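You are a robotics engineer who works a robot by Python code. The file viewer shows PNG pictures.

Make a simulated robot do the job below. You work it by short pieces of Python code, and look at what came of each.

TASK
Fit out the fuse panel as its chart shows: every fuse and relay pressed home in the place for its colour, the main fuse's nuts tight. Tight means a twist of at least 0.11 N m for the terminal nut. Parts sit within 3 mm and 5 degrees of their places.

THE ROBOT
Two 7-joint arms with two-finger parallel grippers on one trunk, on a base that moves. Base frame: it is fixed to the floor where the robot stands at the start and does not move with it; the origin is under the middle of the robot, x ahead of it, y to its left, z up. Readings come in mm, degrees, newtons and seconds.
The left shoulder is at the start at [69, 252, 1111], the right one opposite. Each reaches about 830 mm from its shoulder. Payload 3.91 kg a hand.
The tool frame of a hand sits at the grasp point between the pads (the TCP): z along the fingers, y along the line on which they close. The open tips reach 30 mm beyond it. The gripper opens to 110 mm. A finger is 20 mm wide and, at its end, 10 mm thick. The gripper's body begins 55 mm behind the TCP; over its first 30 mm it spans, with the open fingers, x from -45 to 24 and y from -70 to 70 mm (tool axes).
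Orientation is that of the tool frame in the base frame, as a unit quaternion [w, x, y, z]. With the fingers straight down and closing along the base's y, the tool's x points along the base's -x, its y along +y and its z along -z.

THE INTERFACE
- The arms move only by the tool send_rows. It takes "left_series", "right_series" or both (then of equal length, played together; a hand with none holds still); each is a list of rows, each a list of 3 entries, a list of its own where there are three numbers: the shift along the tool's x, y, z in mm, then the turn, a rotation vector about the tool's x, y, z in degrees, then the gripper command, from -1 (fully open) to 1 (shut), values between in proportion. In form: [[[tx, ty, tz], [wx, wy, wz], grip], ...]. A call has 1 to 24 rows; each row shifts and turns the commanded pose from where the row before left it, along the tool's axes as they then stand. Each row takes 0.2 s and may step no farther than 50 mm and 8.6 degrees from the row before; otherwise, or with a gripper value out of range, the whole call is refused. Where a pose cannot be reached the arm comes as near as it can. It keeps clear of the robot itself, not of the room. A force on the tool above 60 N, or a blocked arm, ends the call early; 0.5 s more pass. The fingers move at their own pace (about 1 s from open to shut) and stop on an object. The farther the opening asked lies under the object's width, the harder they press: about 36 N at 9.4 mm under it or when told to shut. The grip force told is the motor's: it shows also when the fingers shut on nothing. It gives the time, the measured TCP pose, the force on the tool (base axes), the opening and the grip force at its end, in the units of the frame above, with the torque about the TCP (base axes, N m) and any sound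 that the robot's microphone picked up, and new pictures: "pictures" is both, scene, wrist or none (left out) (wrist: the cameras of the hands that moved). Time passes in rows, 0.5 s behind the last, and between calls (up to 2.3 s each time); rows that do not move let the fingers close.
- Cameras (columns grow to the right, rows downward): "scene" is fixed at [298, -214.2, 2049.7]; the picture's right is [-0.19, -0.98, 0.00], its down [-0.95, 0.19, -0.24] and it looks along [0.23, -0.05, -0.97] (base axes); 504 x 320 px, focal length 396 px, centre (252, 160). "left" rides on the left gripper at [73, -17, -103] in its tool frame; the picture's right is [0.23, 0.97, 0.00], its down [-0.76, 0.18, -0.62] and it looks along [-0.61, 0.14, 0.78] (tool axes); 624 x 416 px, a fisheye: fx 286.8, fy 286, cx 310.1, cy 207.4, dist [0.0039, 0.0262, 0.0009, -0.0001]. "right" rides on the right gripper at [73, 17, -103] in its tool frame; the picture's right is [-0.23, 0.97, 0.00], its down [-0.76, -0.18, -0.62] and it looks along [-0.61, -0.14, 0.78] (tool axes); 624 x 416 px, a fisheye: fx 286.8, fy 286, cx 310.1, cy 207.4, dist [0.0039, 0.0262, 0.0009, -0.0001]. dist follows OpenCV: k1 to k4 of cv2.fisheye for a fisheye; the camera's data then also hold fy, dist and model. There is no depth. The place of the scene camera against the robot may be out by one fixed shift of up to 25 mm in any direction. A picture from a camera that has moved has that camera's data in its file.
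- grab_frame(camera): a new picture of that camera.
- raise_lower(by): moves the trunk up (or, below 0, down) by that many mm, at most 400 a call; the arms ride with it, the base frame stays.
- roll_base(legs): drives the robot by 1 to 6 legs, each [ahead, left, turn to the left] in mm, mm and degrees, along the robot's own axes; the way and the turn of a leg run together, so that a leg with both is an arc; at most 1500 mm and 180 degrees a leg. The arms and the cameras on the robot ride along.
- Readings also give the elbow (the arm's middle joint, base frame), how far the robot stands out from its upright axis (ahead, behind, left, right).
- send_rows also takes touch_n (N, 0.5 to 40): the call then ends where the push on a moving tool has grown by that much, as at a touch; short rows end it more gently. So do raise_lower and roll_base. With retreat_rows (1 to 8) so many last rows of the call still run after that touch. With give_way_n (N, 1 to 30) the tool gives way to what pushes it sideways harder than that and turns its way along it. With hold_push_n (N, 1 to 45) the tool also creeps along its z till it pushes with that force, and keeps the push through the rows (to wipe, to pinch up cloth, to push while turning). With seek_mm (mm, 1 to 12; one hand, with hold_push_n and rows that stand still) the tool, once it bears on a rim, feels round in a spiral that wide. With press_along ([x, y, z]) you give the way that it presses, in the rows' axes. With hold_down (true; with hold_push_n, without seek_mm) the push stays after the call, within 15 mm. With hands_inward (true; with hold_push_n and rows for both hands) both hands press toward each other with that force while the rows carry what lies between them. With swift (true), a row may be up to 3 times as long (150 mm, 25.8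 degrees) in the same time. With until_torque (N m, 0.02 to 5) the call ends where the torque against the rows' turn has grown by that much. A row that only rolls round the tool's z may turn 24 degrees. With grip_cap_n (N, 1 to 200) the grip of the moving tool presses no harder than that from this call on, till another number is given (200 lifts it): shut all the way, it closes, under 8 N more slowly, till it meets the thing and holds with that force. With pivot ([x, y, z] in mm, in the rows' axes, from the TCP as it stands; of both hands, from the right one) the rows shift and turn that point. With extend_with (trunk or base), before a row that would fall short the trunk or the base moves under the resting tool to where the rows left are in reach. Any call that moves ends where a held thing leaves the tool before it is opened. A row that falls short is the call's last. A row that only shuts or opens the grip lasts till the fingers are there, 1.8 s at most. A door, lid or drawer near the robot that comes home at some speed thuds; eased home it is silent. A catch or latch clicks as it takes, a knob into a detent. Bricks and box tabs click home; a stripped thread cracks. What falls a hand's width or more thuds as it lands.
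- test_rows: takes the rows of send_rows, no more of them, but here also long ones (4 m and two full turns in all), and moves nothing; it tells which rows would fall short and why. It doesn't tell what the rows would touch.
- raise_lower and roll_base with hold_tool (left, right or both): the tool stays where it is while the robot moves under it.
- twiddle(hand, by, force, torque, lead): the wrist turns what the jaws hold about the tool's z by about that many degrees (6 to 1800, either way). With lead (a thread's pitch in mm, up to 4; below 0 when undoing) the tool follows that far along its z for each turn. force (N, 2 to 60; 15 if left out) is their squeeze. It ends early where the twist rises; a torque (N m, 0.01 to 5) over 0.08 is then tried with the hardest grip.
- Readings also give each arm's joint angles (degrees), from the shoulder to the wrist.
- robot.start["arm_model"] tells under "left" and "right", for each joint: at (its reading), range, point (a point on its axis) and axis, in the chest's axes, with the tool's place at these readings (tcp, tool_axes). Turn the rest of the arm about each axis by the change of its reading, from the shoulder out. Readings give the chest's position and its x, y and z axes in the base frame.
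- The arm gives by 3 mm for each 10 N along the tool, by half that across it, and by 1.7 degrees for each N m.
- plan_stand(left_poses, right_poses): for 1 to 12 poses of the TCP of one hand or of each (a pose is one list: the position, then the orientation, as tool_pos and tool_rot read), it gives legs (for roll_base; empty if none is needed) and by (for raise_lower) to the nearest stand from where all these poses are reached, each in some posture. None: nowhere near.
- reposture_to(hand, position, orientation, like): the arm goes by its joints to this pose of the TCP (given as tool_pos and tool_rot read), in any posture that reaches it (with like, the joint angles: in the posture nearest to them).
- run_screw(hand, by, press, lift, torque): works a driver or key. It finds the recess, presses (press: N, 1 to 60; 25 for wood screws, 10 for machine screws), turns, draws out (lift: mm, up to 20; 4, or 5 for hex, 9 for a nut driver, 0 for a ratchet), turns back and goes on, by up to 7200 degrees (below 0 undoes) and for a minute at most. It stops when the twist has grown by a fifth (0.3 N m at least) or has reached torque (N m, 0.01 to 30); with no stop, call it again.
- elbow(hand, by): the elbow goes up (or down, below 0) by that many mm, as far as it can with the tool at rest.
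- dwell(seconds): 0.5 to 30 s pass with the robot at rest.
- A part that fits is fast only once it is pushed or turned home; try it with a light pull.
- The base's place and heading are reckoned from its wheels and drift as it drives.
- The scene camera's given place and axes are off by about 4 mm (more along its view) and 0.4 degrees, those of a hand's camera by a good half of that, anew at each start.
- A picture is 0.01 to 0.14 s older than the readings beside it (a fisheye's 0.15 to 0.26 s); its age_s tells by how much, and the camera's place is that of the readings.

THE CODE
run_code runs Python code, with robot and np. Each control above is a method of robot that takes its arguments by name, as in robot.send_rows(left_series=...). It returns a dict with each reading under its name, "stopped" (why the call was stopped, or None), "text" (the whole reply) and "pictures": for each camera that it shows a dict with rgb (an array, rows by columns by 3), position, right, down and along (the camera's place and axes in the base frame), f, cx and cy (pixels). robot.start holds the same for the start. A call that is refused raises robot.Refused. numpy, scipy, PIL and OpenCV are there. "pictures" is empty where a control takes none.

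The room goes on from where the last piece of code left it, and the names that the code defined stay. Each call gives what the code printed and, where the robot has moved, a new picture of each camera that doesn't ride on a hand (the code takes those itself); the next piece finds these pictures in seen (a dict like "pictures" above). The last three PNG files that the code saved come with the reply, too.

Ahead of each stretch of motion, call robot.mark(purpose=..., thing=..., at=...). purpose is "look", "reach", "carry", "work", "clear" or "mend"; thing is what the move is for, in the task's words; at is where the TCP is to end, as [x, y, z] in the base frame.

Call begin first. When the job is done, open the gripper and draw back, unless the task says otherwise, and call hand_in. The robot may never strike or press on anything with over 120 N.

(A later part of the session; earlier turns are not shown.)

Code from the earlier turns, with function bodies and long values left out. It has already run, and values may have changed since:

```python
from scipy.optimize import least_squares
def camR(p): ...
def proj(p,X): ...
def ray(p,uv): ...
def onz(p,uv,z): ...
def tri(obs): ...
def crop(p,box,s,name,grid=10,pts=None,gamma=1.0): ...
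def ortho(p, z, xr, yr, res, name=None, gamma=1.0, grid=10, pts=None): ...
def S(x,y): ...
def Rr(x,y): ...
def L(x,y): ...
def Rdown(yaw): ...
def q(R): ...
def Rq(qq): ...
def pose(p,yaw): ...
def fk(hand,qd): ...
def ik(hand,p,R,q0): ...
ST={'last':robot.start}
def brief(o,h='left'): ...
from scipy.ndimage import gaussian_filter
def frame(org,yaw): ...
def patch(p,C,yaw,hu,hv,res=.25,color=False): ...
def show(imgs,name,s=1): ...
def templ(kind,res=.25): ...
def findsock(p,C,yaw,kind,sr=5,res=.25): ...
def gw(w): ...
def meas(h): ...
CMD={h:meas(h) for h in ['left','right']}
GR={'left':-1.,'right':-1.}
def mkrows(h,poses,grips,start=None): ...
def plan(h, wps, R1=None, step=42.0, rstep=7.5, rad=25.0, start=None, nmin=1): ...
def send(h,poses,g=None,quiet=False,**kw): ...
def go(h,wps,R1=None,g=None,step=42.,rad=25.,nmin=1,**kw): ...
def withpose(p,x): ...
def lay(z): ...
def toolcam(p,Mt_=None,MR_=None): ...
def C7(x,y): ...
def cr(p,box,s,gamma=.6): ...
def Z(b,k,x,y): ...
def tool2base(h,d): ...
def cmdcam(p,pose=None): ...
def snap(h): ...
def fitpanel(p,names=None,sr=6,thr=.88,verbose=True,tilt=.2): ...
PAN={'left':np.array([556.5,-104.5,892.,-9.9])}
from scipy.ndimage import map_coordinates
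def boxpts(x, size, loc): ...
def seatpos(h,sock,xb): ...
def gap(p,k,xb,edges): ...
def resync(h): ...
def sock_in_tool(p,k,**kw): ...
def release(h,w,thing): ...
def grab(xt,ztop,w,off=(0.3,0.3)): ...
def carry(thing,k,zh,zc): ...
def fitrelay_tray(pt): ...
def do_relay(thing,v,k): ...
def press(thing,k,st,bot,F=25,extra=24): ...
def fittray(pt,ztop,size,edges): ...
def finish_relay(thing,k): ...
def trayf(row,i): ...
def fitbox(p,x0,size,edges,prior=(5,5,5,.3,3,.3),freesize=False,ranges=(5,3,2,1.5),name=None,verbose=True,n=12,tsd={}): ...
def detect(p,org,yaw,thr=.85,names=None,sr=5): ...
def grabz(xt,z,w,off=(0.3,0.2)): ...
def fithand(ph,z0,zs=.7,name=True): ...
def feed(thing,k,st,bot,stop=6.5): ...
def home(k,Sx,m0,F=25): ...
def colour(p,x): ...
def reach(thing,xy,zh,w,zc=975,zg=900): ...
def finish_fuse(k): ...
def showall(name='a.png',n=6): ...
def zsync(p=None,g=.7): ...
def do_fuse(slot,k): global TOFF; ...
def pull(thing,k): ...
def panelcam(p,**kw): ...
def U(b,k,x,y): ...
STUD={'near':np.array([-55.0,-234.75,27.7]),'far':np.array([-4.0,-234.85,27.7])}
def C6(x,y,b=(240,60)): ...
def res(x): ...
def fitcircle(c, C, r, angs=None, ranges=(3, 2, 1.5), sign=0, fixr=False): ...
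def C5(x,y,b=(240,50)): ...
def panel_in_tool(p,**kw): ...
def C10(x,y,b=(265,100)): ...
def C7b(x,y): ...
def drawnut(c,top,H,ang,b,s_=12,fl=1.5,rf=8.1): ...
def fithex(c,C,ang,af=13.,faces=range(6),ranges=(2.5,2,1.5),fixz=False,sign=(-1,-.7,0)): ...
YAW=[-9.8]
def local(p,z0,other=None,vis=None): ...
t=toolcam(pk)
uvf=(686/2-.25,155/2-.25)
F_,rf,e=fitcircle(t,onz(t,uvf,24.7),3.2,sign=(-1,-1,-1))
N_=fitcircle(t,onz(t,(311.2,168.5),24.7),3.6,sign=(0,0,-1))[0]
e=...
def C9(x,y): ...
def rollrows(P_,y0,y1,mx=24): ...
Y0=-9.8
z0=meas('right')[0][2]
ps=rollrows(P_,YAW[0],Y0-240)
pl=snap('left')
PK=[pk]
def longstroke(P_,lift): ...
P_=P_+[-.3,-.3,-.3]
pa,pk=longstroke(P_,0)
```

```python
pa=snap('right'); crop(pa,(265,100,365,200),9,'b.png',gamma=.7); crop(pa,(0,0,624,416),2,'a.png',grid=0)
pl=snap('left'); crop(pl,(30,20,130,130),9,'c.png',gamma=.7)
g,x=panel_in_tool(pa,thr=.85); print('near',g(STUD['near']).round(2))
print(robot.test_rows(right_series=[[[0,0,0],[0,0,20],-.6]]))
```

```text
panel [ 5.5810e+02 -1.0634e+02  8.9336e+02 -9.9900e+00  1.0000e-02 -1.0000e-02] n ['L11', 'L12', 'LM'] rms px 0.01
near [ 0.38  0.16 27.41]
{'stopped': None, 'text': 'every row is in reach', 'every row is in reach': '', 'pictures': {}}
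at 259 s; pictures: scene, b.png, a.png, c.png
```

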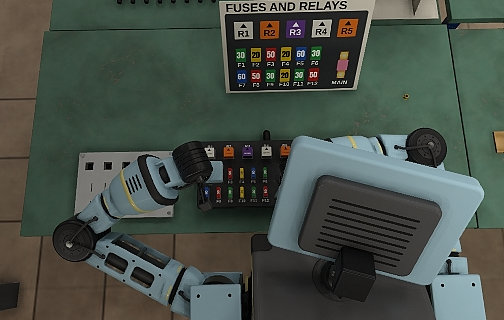

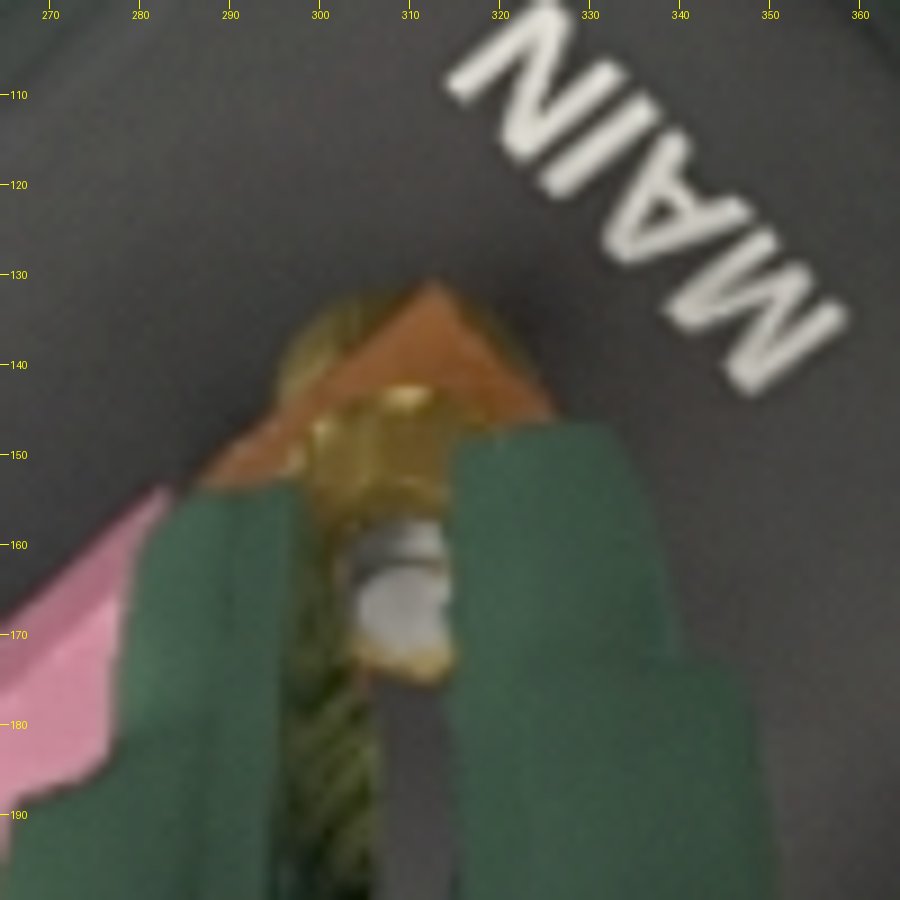

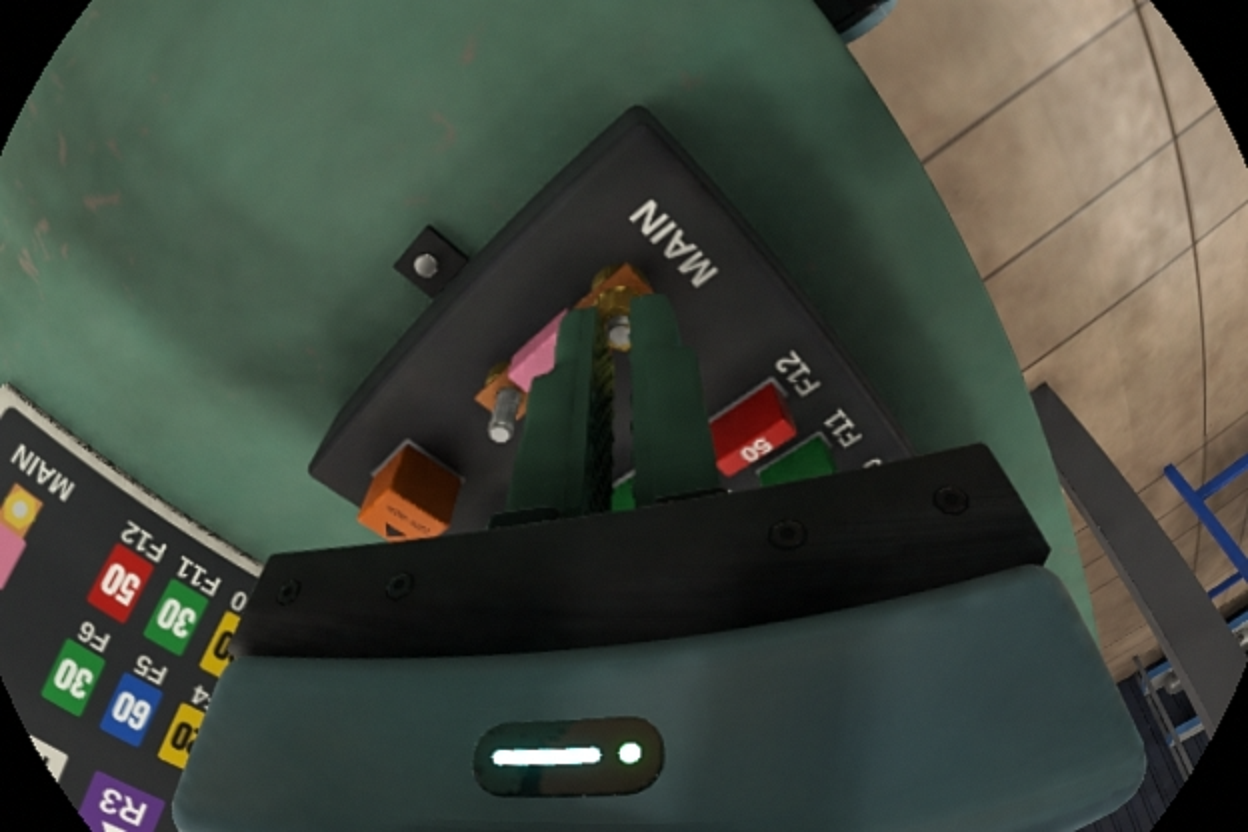

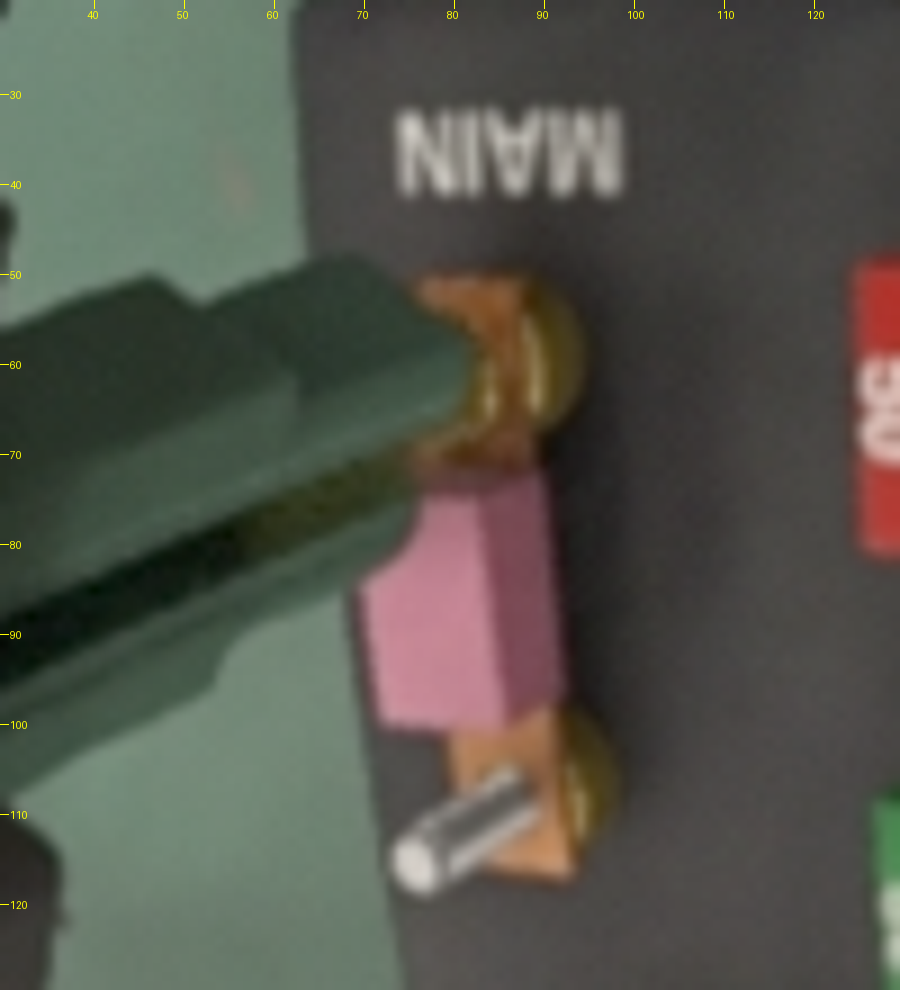

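```python
robot.mark(purpose='mend',thing='grip the near terminal nut again, lower',at=(CMD['right'][0]-[0,0,2.5]).tolist())
o=send('right',[CMD['right']],gw(19),quiet=True)
P_=tool2base('right',[.4,.2,2.5])
o=send('right',[(P_,CMD['right'][1])]*3,gw(19),quiet=True)
o=send('right',[CMD['right']],1.0); pa=snap('right')
g,x=panel_in_tool(pa,thr=.85); print('near',g(STUD['near']).round(2))
assert 11<o['right_grip_width']<13.5
robot.mark(purpose='work',thing='screw the near terminal nut on',at=P_.tolist())
ps=rollrows(P_,YAW[0],Y0-240); o=send('right',ps+[ps[-1]],until_torque=0.12); YAW[0]=Y0-240
pk=snap('right'); PK.append(pk)
show([cr(pa,(270,120,350,200),7,.7),cr(PK[0],(270,120,350,200),7,.7),cr(pk,(270,120,350,200),7,.7)],'b.png')
pl=snap('left'); crop(pl,(30,20,130,130),9,'c.png',gamma=.7)
```

```text
t 261.4 stop: None pos [463.6, -327.6, 945.8] rv [ 0.12  0.   50.31] F [-0.6, 0.1, -0.2] M [0.01, -0.02, -0.04] w 12.4 gf 23.0
    ["right joints allow a turn about the tool's z of: [300.0, -30.0]"]
    meas-cmd [ 0.44  0.39 -0.1 ] [0.1  0.05 0.11] q [119.0, 3.0, -85.5, 109.3, -88.5, 94.2, -133.7] chest z 1118.5
panel [ 5.5793e+02 -1.0610e+02  8.9517e+02 -9.9600e+00  2.0000e-02 -0.0000e+00] n ['L11', 'L12', 'LM'] rms px 0.02
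near [-0.14  0.12 23.1 ]
t 264.6 stop: None pos [462.7, -326.9, 945.7] rv [ -0.    -0.4  109.95] F [-0.3, 3.0, -0.5] M [0.08, 0.03, 0.0] w 12.4 gf 23.2
    ["right joints allow a turn about the tool's z of: [0.0, -330.0]"]
    meas-cmd [-0.46  1.09 -0.2 ] [ 0.28 -0.2  -0.25] q [123.1, 3.4, -89.4, 109.6, -86.0, 89.1, 166.5] chest z 1121.7
at 265 s; pictures: scene, b.png, c.png
```

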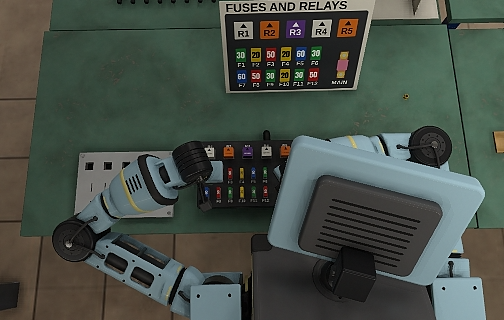

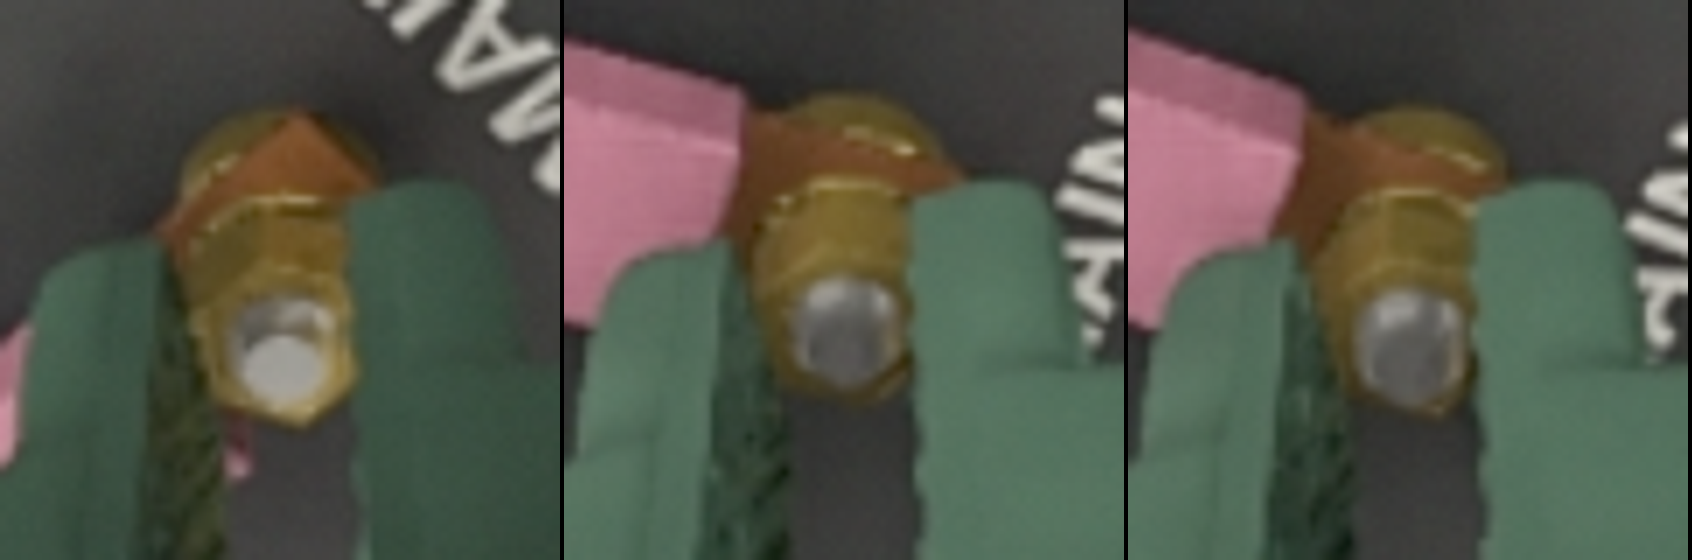

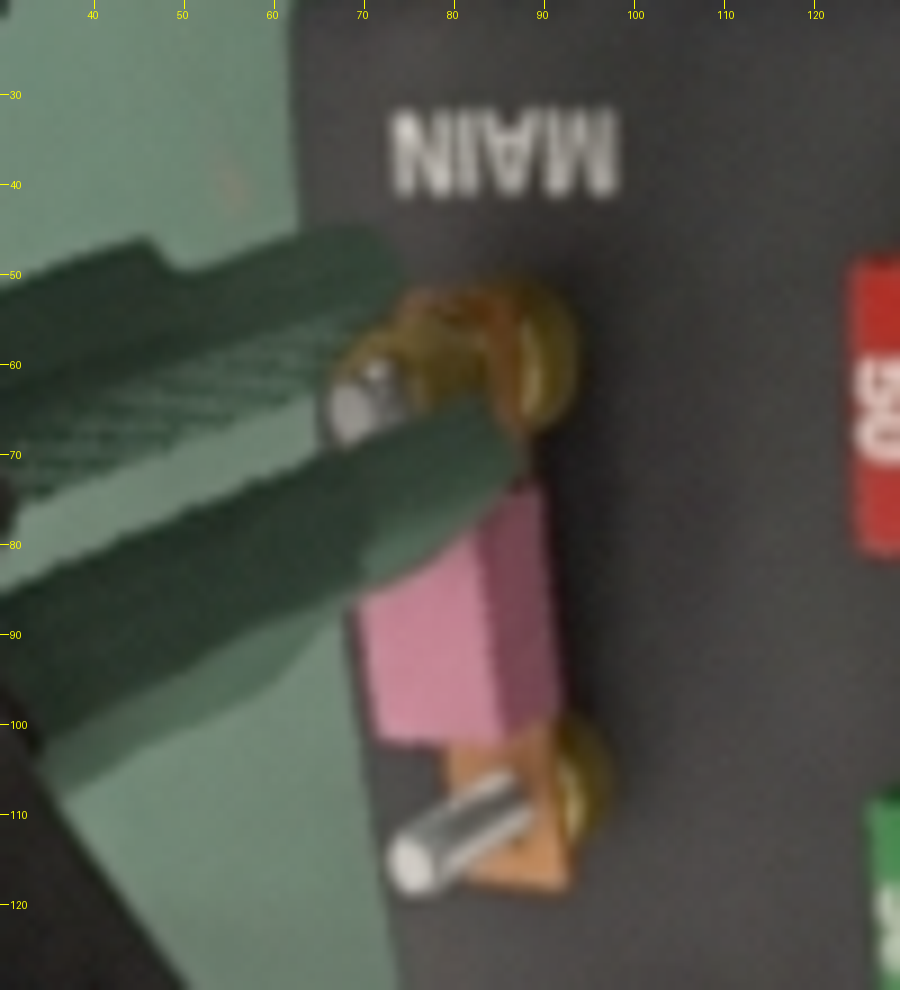

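```python
def fusepose(c,zt=20.2,x0=(-29.5,-234.8,0),edges=('far','left','right'),ts=None,vis=None):
    # top face of the pink body in the panel frame
    img=gaussian_filter(c['rgb'].astype(float),(.5,.5,0))@np.array([1,0,.7]); x=np.array(x0,float); a,b=13.35,9.4
    E={'far':[(a,t) for t in np.linspace(-7,7,10)],'near':[(-a,t) for t in np.linspace(-7,7,10)],'left':[(t,b) for t in (ts if ts is not None else np.linspace(-11,11,10))],'right':[(t,-b) for t in (ts if ts is not None else np.linspace(-11,11,10))]}
    N={'far':(1,0),'near':(-1,0),'left':(0,1),'right':(0,-1)}
    Lc=np.array([q_ for e in edges for q_ in E[e]]); Nn=np.array([N[e] for e in edges for q_ in E[e]],float)
    def P(y,L_):
        cs,sn=np.cos(np.radians(y[2])),np.sin(np.radians(y[2])); return proj(c,np.c_[y[0]+cs*L_[:,0]-sn*L_[:,1],y[1]+sn*L_[:,0]+cs*L_[:,1],np.full(len(L_),zt)])
    for sr in (4,3,2):
        uv=P(x,Lc); d=P(x,Lc+.05*np.c_[-Nn[:,1],Nn[:,0]])-uv; d/=np.linalg.norm(d,axis=1)[:,None]; nn=np.c_[-d[:,1],d[:,0]]; nn*=np.sign(((P(x,Lc+.1*Nn)-uv)*nn).sum(1))[:,None]
        ss=np.arange(-sr-.5,sr+.51,.25); Q=uv[:,None]+ss[None,:,None]*nn[:,None]
        prof=map_coordinates(img,[Q[...,1],Q[...,0]],order=3,prefilter=False); g_=-(prof[:,2:]-prof[:,:-2]); j=np.clip(g_.argmax(1),1,g_.shape[1]-2); i=np.arange(len(j))
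        dj=np.clip(.5*(g_[i,j-1]-g_[i,j+1])/(g_[i,j-1]-2*g_[i,j]+g_[i,j+1]-1e-9),-1,1); UV=uv+(ss[1:-1][j]+dj*.25)[:,None]*nn
        o=least_squares(lambda y:((P(y,Lc)-UV)*nn).sum(1)/.3,x,loss='soft_l1'); x=o.x
    return (x-[-29.5,-234.8,0]).round(2),(np.median(abs(o.fun))*.3).round(2)
cl=panelcam(pl); print('left cam',fusepose(cl,ts=np.linspace(2,11,10)))
t=toolcam(pk); crop(pk,(195,95,345,195),8,'b.png',gamma=.7)
```

```text
panel [ 5.5776e+02 -1.0760e+02  8.9498e+02 -9.8300e+00 -1.1000e-01  4.0000e-02] n ['L1', 'L2', 'L3', 'L4', 'L5', 'L6', 'L7', 'L8', 'L9', 'L10', 'L11', 'L12', 'LM'] rms px 0.05
left cam (array([0.48, 0.06, 1.28]), np.float64(0.09))
at 265 s; pictures: b.png
```

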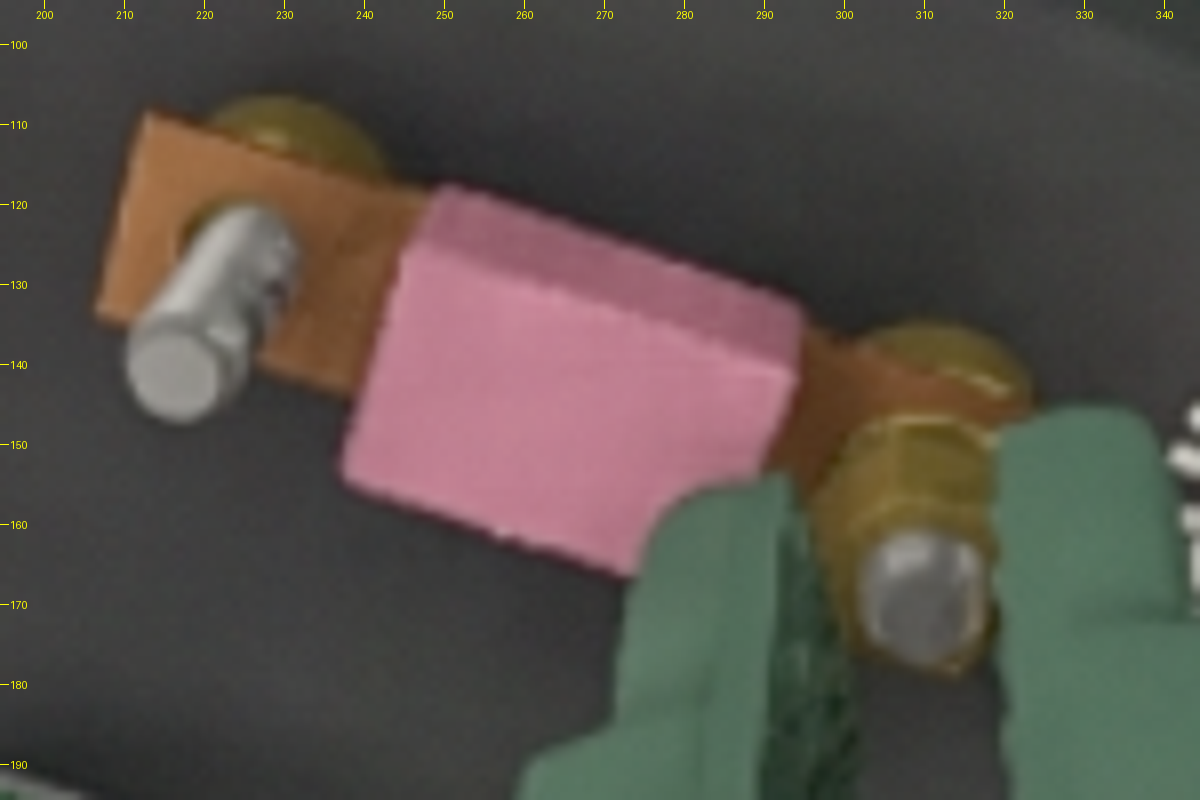

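```python
o=send('right',[CMD['right']],gw(19.5),quiet=True)
C_=P_+[-.3,.5,0]      # stud axis in my command frame
OFF=5.8
def offpose(C,yaw,z): 
    R=Rdown(yaw); p_=np.array([C[0],C[1],z])-R.apply([OFF,0,0]); return (p_,R)
ps=[(P_+[0,0,2],CMD['right'][1])]+rollrows(P_+[0,0,2],YAW[0],Y0-180)+[offpose(C_,Y0-180,P_[2]+2)]*3
o=send('right',ps); YAW[0]=Y0-180
pa=snap('right'); crop(pa,(255,70,375,200),8,'b.png',gamma=.7)
NL=['L1','L2','L3','L4','L5']
g,x=panel_in_tool(pa,names=NL,thr=.8); print('near',g(STUD['near']).round(2),'far',g(STUD['far']).round(2))
```

```text
t 267.4 stop: None pos [457.1, -326.8, 947.7] rv [-1.7000e-01 -0.0000e+00  1.7024e+02] F [-0.3, 0.8, -0.1] M [0.0, -0.01, -0.01] w 19.3 gf 0.1
    ["right joints allow a turn about the tool's z of: [60.0, -280.0]"]
    meas-cmd [-0.05 -0.3  -0.2 ] [-0.01 -0.11  0.04] q [121.7, 2.9, -87.7, 110.2, -86.6, 91.4, 107.5] chest z 1121.7
panel [ 5.5720e+02 -1.0608e+02  8.9519e+02 -9.9400e+00 -1.0000e-02  0.0000e+00] n ['L2', 'L3', 'L4', 'L5'] rms px 0.05
near [ 5.48  0.36 24.95] far [56.48  0.59 24.95]
at 267 s; pictures: scene, b.png
```

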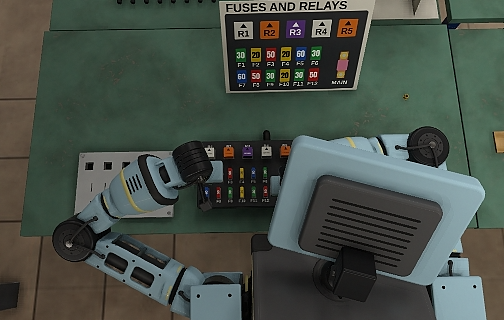

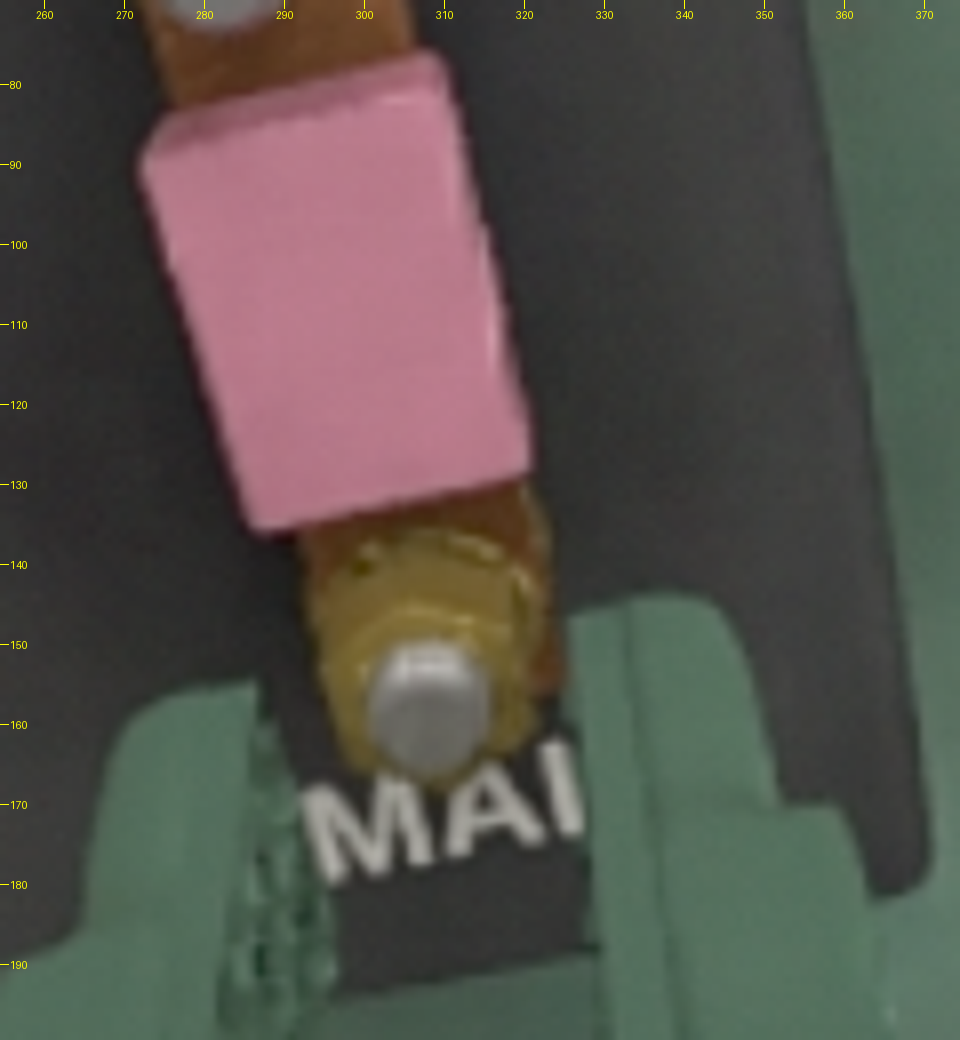

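```python
C_=tool2base('right',[5.48,.36,7.5]); YC=[Y0-180-.2]
o=send('right',[offpose(C_,YC[0],C_[2]+3),offpose(C_,YC[0],C_[2]),offpose(C_,YC[0],C_[2])],grip_cap_n=200); YAW[0]=YC[0]
WO,WS=19.5,9.5
def piv(steps,gs,**kw):
    rows=[[[0,0,0],[0,0,float(d)],gw(w)] for d,w in zip(steps,gs)]
    o=robot.send_rows(right_series=rows,pivot=[OFF,0,0],**kw); ST['last']=o; GR['right']=gw(gs[-1])
    ym=np.degrees(np.arctan2(*(-meas('right')[1].apply([1,0,0]))[[1,0]]))
    y=YAW[0]-sum(steps)
    if o['stopped']: y=y+((ym-y+180)%360-180)
    YAW[0]=y; CMD['right']=offpose(C_,y,C_[2])
    F=np.array(o['right_contact_force']); M=np.array(o['right_moment']); r_=meas('right')[1].apply([OFF,0,0])/1000
    tz=M[2]-np.cross(r_,F)[2]
    return o,tz,((y-ym+180)%360-180)
def info(o,tz,lag): return f"t {o['t']} ang {YC[0]-YAW[0]:.1f} tz {tz:.3f} lag {lag:.1f} F {o['right_contact_force']} w {o['right_grip_width']} gf {o['right_grasp_force']} z {o['right_tool_pos'][2]} {o['stopped'] or ''} {[x for x in o['text'].splitlines() if x.startswith('heard')] or ''}"
r_=piv([0],[WS]); print(info(*r_))
r_=piv([8,12,10],[WS]*3,until_torque=.12); print(info(*r_)); pa=snap('right')
r_=piv([0,-12,-18,-18,-12,0,0],[WO]*6+[WS]); print(info(*r_)); pb=snap('right')
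r_=piv([10,14,14,12,10],[WS]*5,until_torque=.12); print(info(*r_)); pc=snap('right')
show([cr(p,(265,105,355,195),6,.7) for p in (pa,pb,pc)],'b.png')
```

```text
t 268.1 stop: None pos [456.7, -326.5, 941.5] rv [-1.7000e-01  1.7000e-01  1.7013e+02] F [0.2, 0.3, 0.1] M [0.0, -0.01, -0.01] w 19.3 gf 0.1
    ["right joints allow a turn about the tool's z of: [60.0, -280.0]"]
    meas-cmd [-0.07  0.28  1.1 ] [-0.12 -0.1   0.13] q [121.0, 2.9, -88.4, 110.3, -87.5, 90.9, 107.6] chest z 1121.7
t 268.9 ang 0.0 tz -0.017 lag -0.1 F [0.3, -0.5, 0.8] w 12.8 gf 11.8 z 941.5  
t 269.9 ang 30.0 tz 0.018 lag 0.2 F [-0.4, 0.8, -0.2] w 12.8 gf 11.7 z 940.7  
t 272.1 ang -30.0 tz 0.014 lag 0.1 F [0.0, -0.7, 0.1] w 12.7 gf 12.3 z 940.7  
t 273.8 ang 30.0 tz 0.042 lag 0.2 F [1.6, 0.4, -0.1] w 12.7 gf 12.2 z 941.2
at 274 s; pictures: scene, b.png
```

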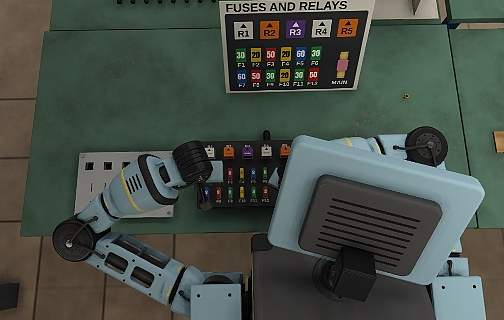

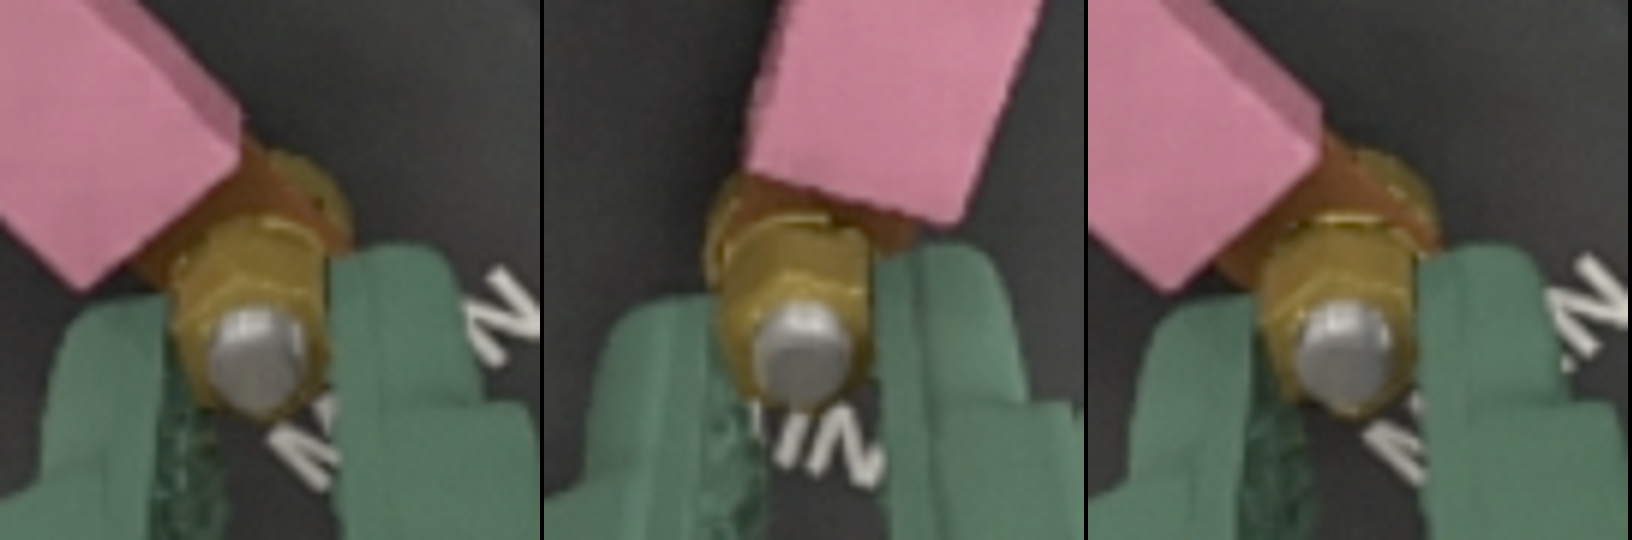

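```python
SP=[pc]
def strokes(n,steps=(10,14,14,12,10)):
    for i in range(n):
        o,tz,lag=piv([0,-12,-18,-18,-12,0],[WO]*5+[WS])
        if o['stopped'] or not 11.8<o['right_grip_width']<13.7 or np.linalg.norm(o['right_contact_force'])>8: print('CHECK',info(o,tz,lag)); return False
        o,tz,lag=piv(list(steps),[WS]*len(steps),until_torque=.12); print(info(o,tz,lag)); SP.append(snap('right'))
        if o['stopped'] or tz>.09 or o['right_grip_width']>13.4: return True
    return False
done=strokes(8)
show([cr(p,(265,105,355,195),6,.7) for p in (SP[0],SP[len(SP)//2],SP[-1])],'b.png')
```

```text
t 277.3 ang 30.0 tz -0.009 lag 0.2 F [-2.0, 1.4, 0.2] w 12.7 gf 12.3 z 940.0  
t 280.8 ang 30.0 tz 0.020 lag 0.1 F [-1.8, -0.8, -3.2] w 12.7 gf 12.7 z 940.8  
t 284.3 ang 30.0 tz 0.018 lag -0.1 F [1.8, 3.4, 0.5] w 12.7 gf 12.7 z 939.5  
t 287.9 ang 30.0 tz -0.021 lag -0.0 F [0.0, 2.5, -0.4] w 12.7 gf 12.4 z 939.3  
t 291.8 ang 30.0 tz 0.016 lag 0.1 F [1.3, -0.2, -0.2] w 12.7 gf 13.0 z 939.5  
t 295.3 ang 30.0 tz 0.015 lag 0.2 F [1.7, 1.9, 0.0] w 12.7 gf 12.3 z 940.2  
t 299.3 ang 30.0 tz -0.004 lag -0.1 F [0.6, 2.6, -3.6] w 12.7 gf 12.2 z 941.9  
t 303.8 ang 30.0 tz -0.005 lag 0.1 F [-1.6, -2.0, -0.1] w 12.7 gf 13.6 z 940.6
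at 304 s; pictures: scene, b.png
```

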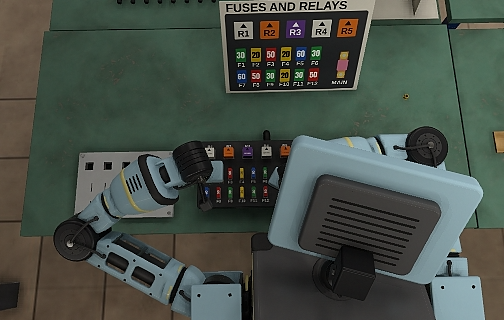

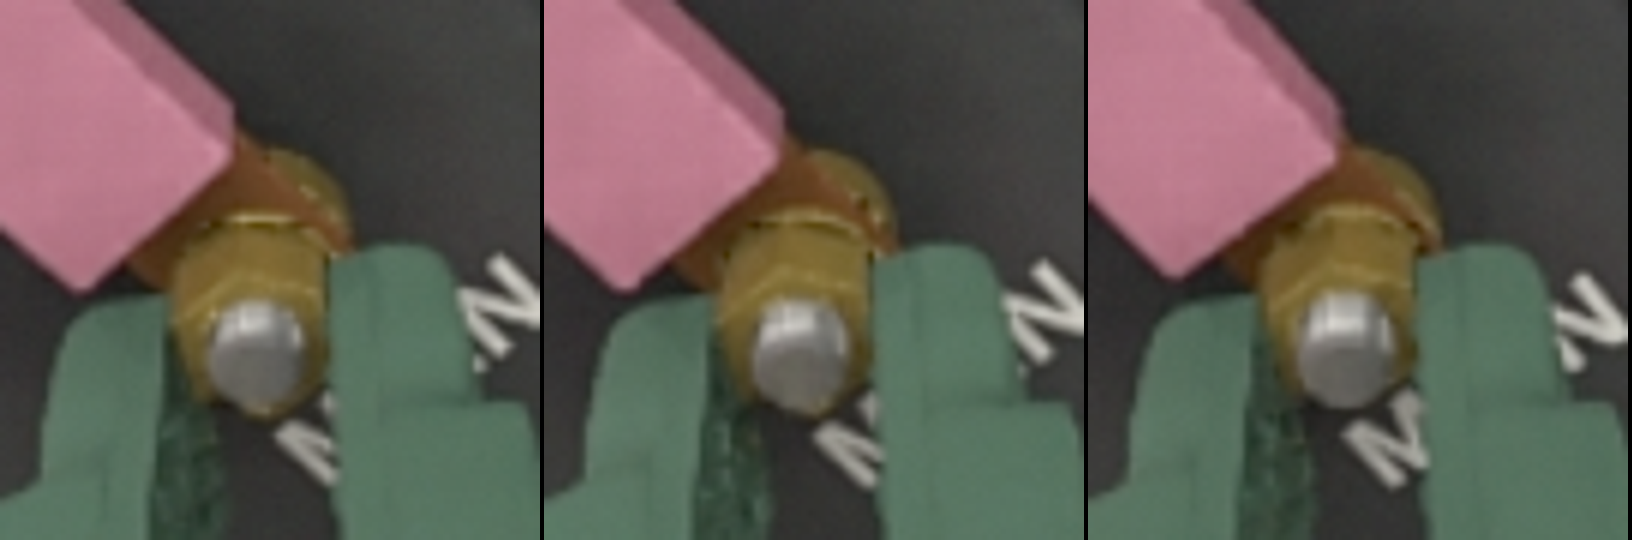

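```python
done=strokes(10)
show([cr(p,(265,105,355,195),6,.7) for p in (SP[0],SP[len(SP)//2],SP[-1])],'b.png'); print(done,len(SP))
pl=snap('left'); crop(pl,(30,20,130,130),9,'c.png',gamma=.7)
```

```text
t 307.3 ang 30.0 tz 0.044 lag -0.0 F [1.6, -0.1, 0.2] w 12.8 gf 12.4 z 940.8  
t 310.9 ang 30.0 tz 0.023 lag 0.2 F [1.0, 0.7, 0.2] w 12.8 gf 12.5 z 939.9  
t 314.1 ang -9.8 tz 0.082 lag -0.0 F [-2.1, -0.4, 0.0] w 12.8 gf 12.5 z 939.1 stopped in row 3 (right hand): the torque grew by the amount asked; the commanded pose is now the measured one 
True 12
at 314 s; pictures: scene, b.png, c.png
```

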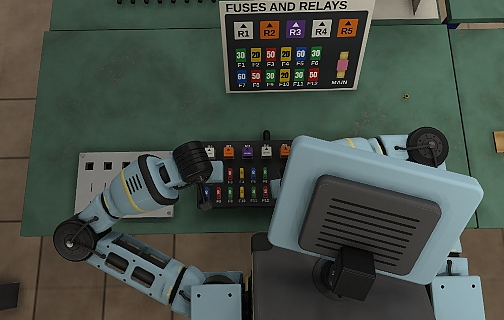

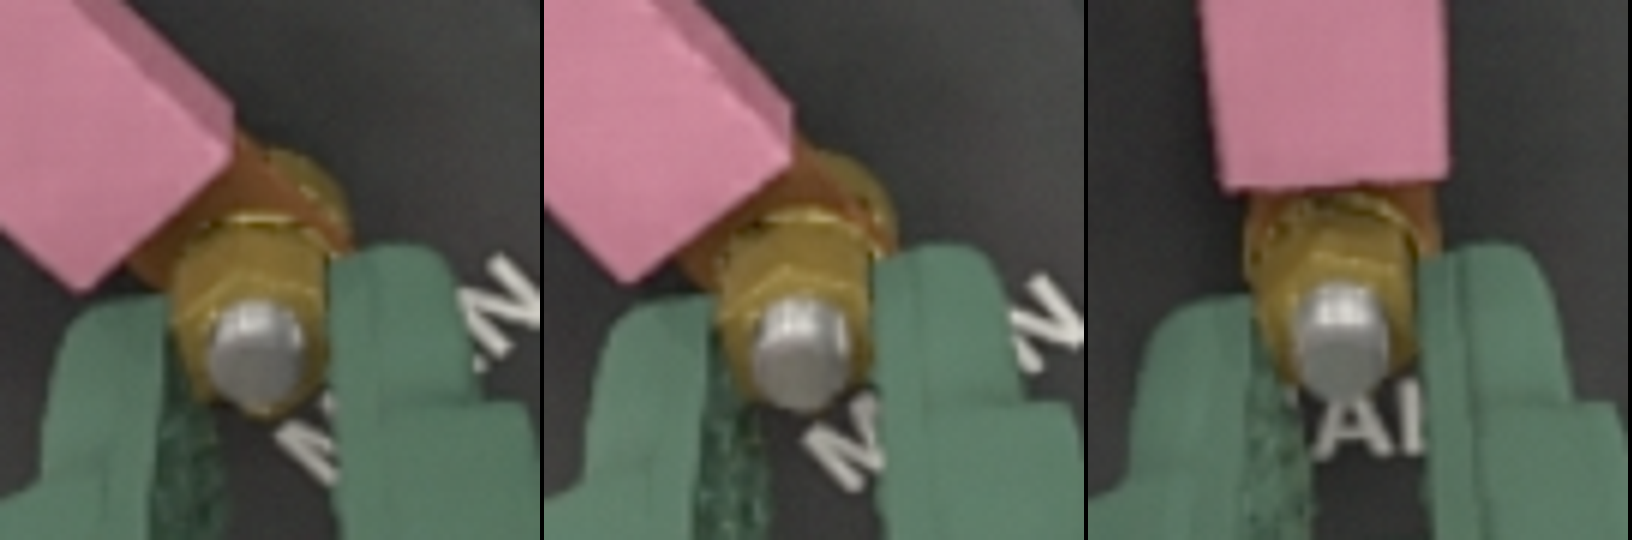

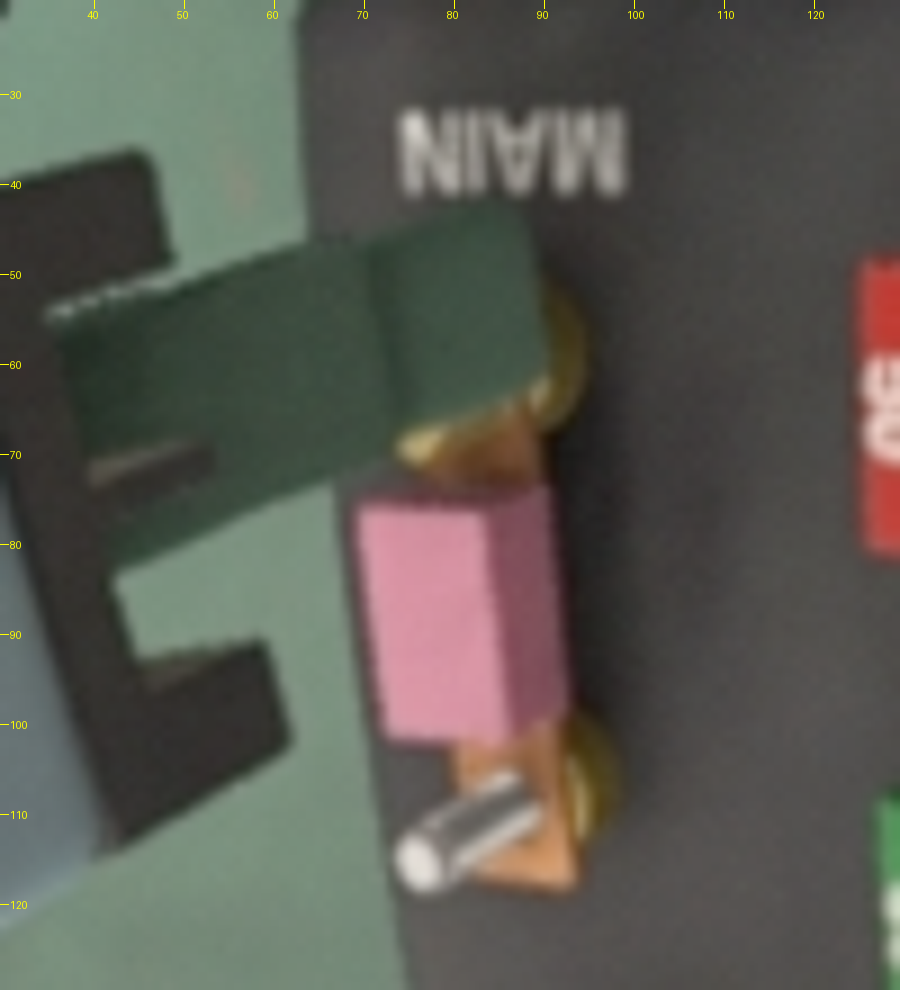

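```python
robot.mark(purpose='work',thing='tighten the near terminal nut',at=CMD['right'][0].tolist())
r_=piv([0],[0.]); print(info(*r_))
for i in range(4):
    o,tz,lag=piv([1.5,1.5],[0.,0.]); print(info(o,tz,lag),o['right_moment'])
    if tz>.17: break
pa=snap('right'); show([cr(p,(265,105,355,195),6,.7) for p in (SP[-1],pa)],'b.png')
```

```text
t 314.6 ang -9.8 tz 0.098 lag -0.0 F [-2.1, 0.3, 0.3] w 12.0 gf 35.5 z 939.1  
t 315.5 ang -6.8 tz 0.185 lag -0.3 F [-3.0, 1.1, -0.5] w 12.0 gf 36.5 z 939.1   [0.0, 0.02, 0.19]
at 315 s; pictures: scene, b.png
```

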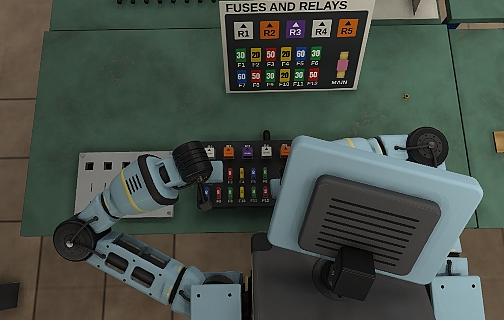

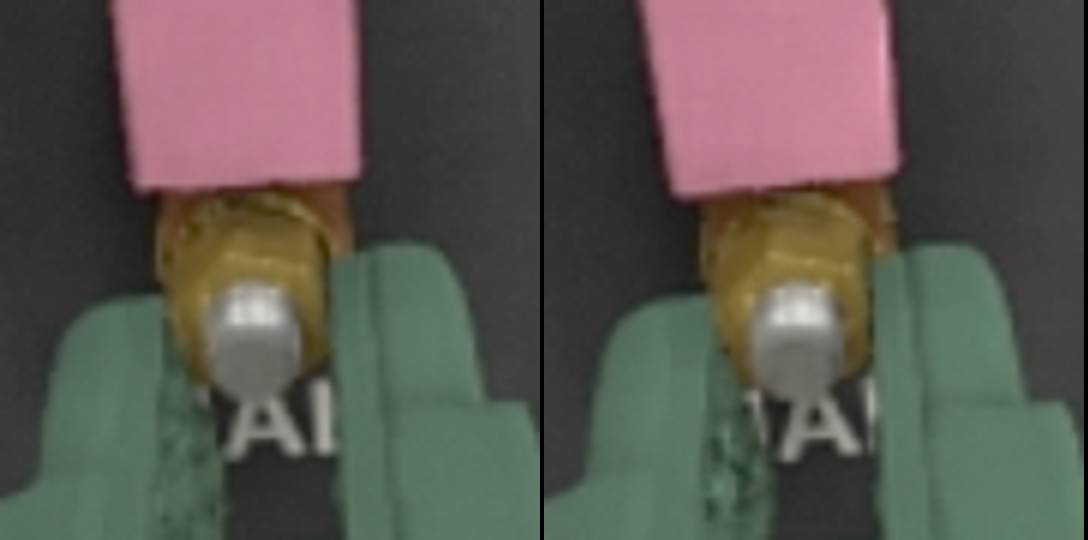

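```python
o,tz,lag=piv([1.0,0],[0.,0.]); print(info(o,tz,lag),o['right_moment'])
pa=snap('right'); g,x=panel_in_tool(pa,names=NL,thr=.8); t=toolcam(pa); print('stud top',g(STUD['near']).round(2))
crop(pa,(275,120,345,190),12,'b.png',gamma=.7,pts=proj(t,[g([-55+7.5*np.cos(a),-234.75+7.5*np.sin(a),20.]) for a in np.radians(np.arange(0,360,60)+6)]))
pl=snap('left'); print(fusepose(panelcam(pl),ts=np.linspace(-5,11,10)))
```

```text
t 316.1 ang -5.8 tz 0.191 lag -0.3 F [-3.4, -1.7, 0.5] w 12.0 gf 35.9 z 939.1   [0.05, -0.01, 0.18]
panel [ 560.9  -107.38  896.09  -10.54   -0.      0.  ] n ['L1', 'L2', 'L3', 'L4', 'L5'] rms px 0.06
stud top [ 7.21  0.2  16.6 ]
panel [ 5.5776e+02 -1.0720e+02  8.9451e+02 -9.8500e+00 -9.0000e-02  4.0000e-02] n ['L1', 'L2', 'L3', 'L4', 'L5', 'L6', 'L7', 'L8', 'L9', 'L10', 'L11', 'L12', 'LM'] rms px 0.04
(array([0.41, 0.23, 1.5 ]), np.float64(0.1))
at 316 s; pictures: scene, b.png
```

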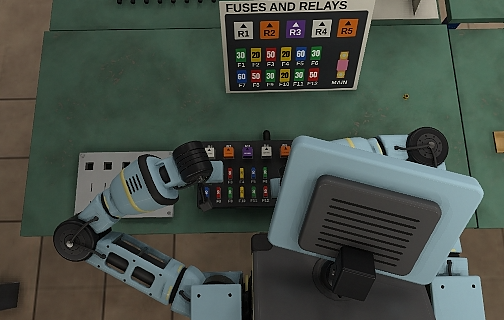

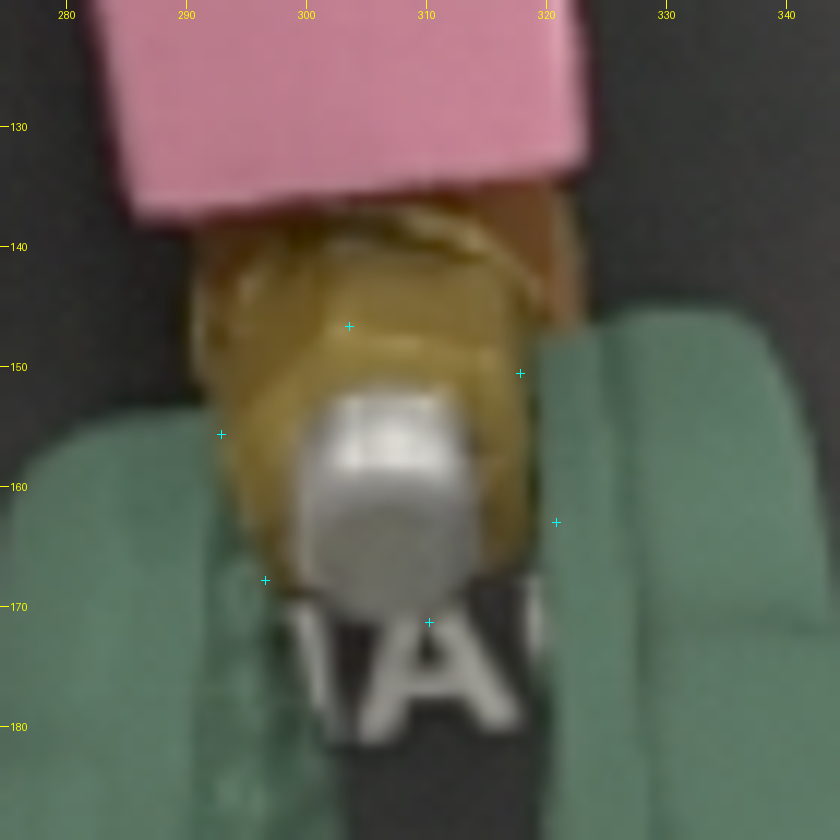

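```python
release('right',22,'near terminal nut')
robot.mark(purpose='reach',thing='far terminal nut',at=[699,-770,887])
P_=CMD['right'][0]; y0=YAW[0]
pa_=plan('right',[[P_[0],P_[1],985],[570,-560,980],[699,-770,955],[699,-770,915]],CMD['right'][1],step=42,rad=30,nmin=24)
n=len(pa_); w=np.r_[0,0,0,.5,np.ones(n-6),.6,0]; w=np.cumsum(w)/w.sum()
ps=[(p_,Rdown(y0+(-31-y0)*t)) for (p_,_),t in zip(pa_,w)]
print(np.diff(w).max()*(-31-y0),[np.round(p_[0][2]) for p_ in ps[:6]])
print(robot.test_rows(right_series=mkrows('right',ps,[gw(22)]*n))['text'])
```

```text
8.022482267257102 [np.float64(949.0), np.float64(967.0), np.float64(982.0), np.float64(984.0), np.float64(984.0), np.float64(983.0)]
every row is in reach
at 317 s; pictures: scene
```

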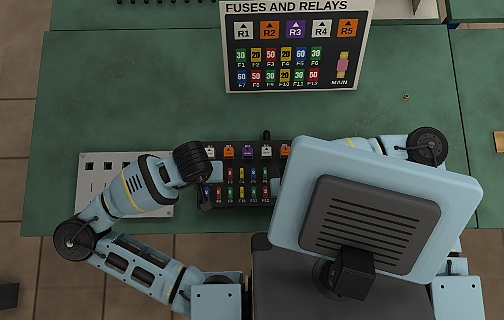

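```python
o=send('right',ps,[gw(22)]*4+[gw(28)]*(n-4),quiet=True); YAW[0]=-31
o=send('right',[CMD['right']]*2)
pn2=snap('right'); crop(pn2,(265,100,365,200),9,'b.png',gamma=.8)
pl=snap('left'); crop(pl,(30,20,130,130),9,'c.png',gamma=.7)
t=toolcam(pn2); zz=meas('right')[0][2]-861.8
best=min([fithex(t,[dx,dy,zz],0,fixz=True,ranges=(4,3,2,1.5)) for dx in(-4,0,4) for dy in(-4,0,4)],key=lambda r:r[1]); print(zz,best, fithex(t,best[0][:3],best[0][3]))
print(fitcircle(t,best[0][:3],4.2,sign=(1,1,0)))
```

```text
t 322.8 stop: None pos [698.4, -770.1, 915.0] rv [ -0.23   0.   -31.1 ] F [-0.7, 0.5, -0.8] M [-0.01, 0.0, 0.02] w 28.2 gf 0.0
    ["right joints allow a turn about the tool's z of: [310.0, -30.0]"]
    meas-cmd [-0.6 -0.1 -0. ] [-0.22  0.06 -0.1 ] q [116.3, 35.9, -83.6, 58.7, -94.8, 92.8, -136.0] chest z 1114.8
53.200000000000045 (array([ 0.9221814 ,  0.36393231, 53.20040545, -0.3474031 ]), np.float64(0.2707394325080548)) (array([-1.8744756 , -0.24044541, 59.04966205,  2.38347693]), np.float64(0.14364525446813858))
(array([ 0.82318576,  0.47390437, 53.20040545]), np.float64(4.235835621718835), np.float64(0.06302290887928597))
at 323 s; pictures: scene, b.png, c.png
```

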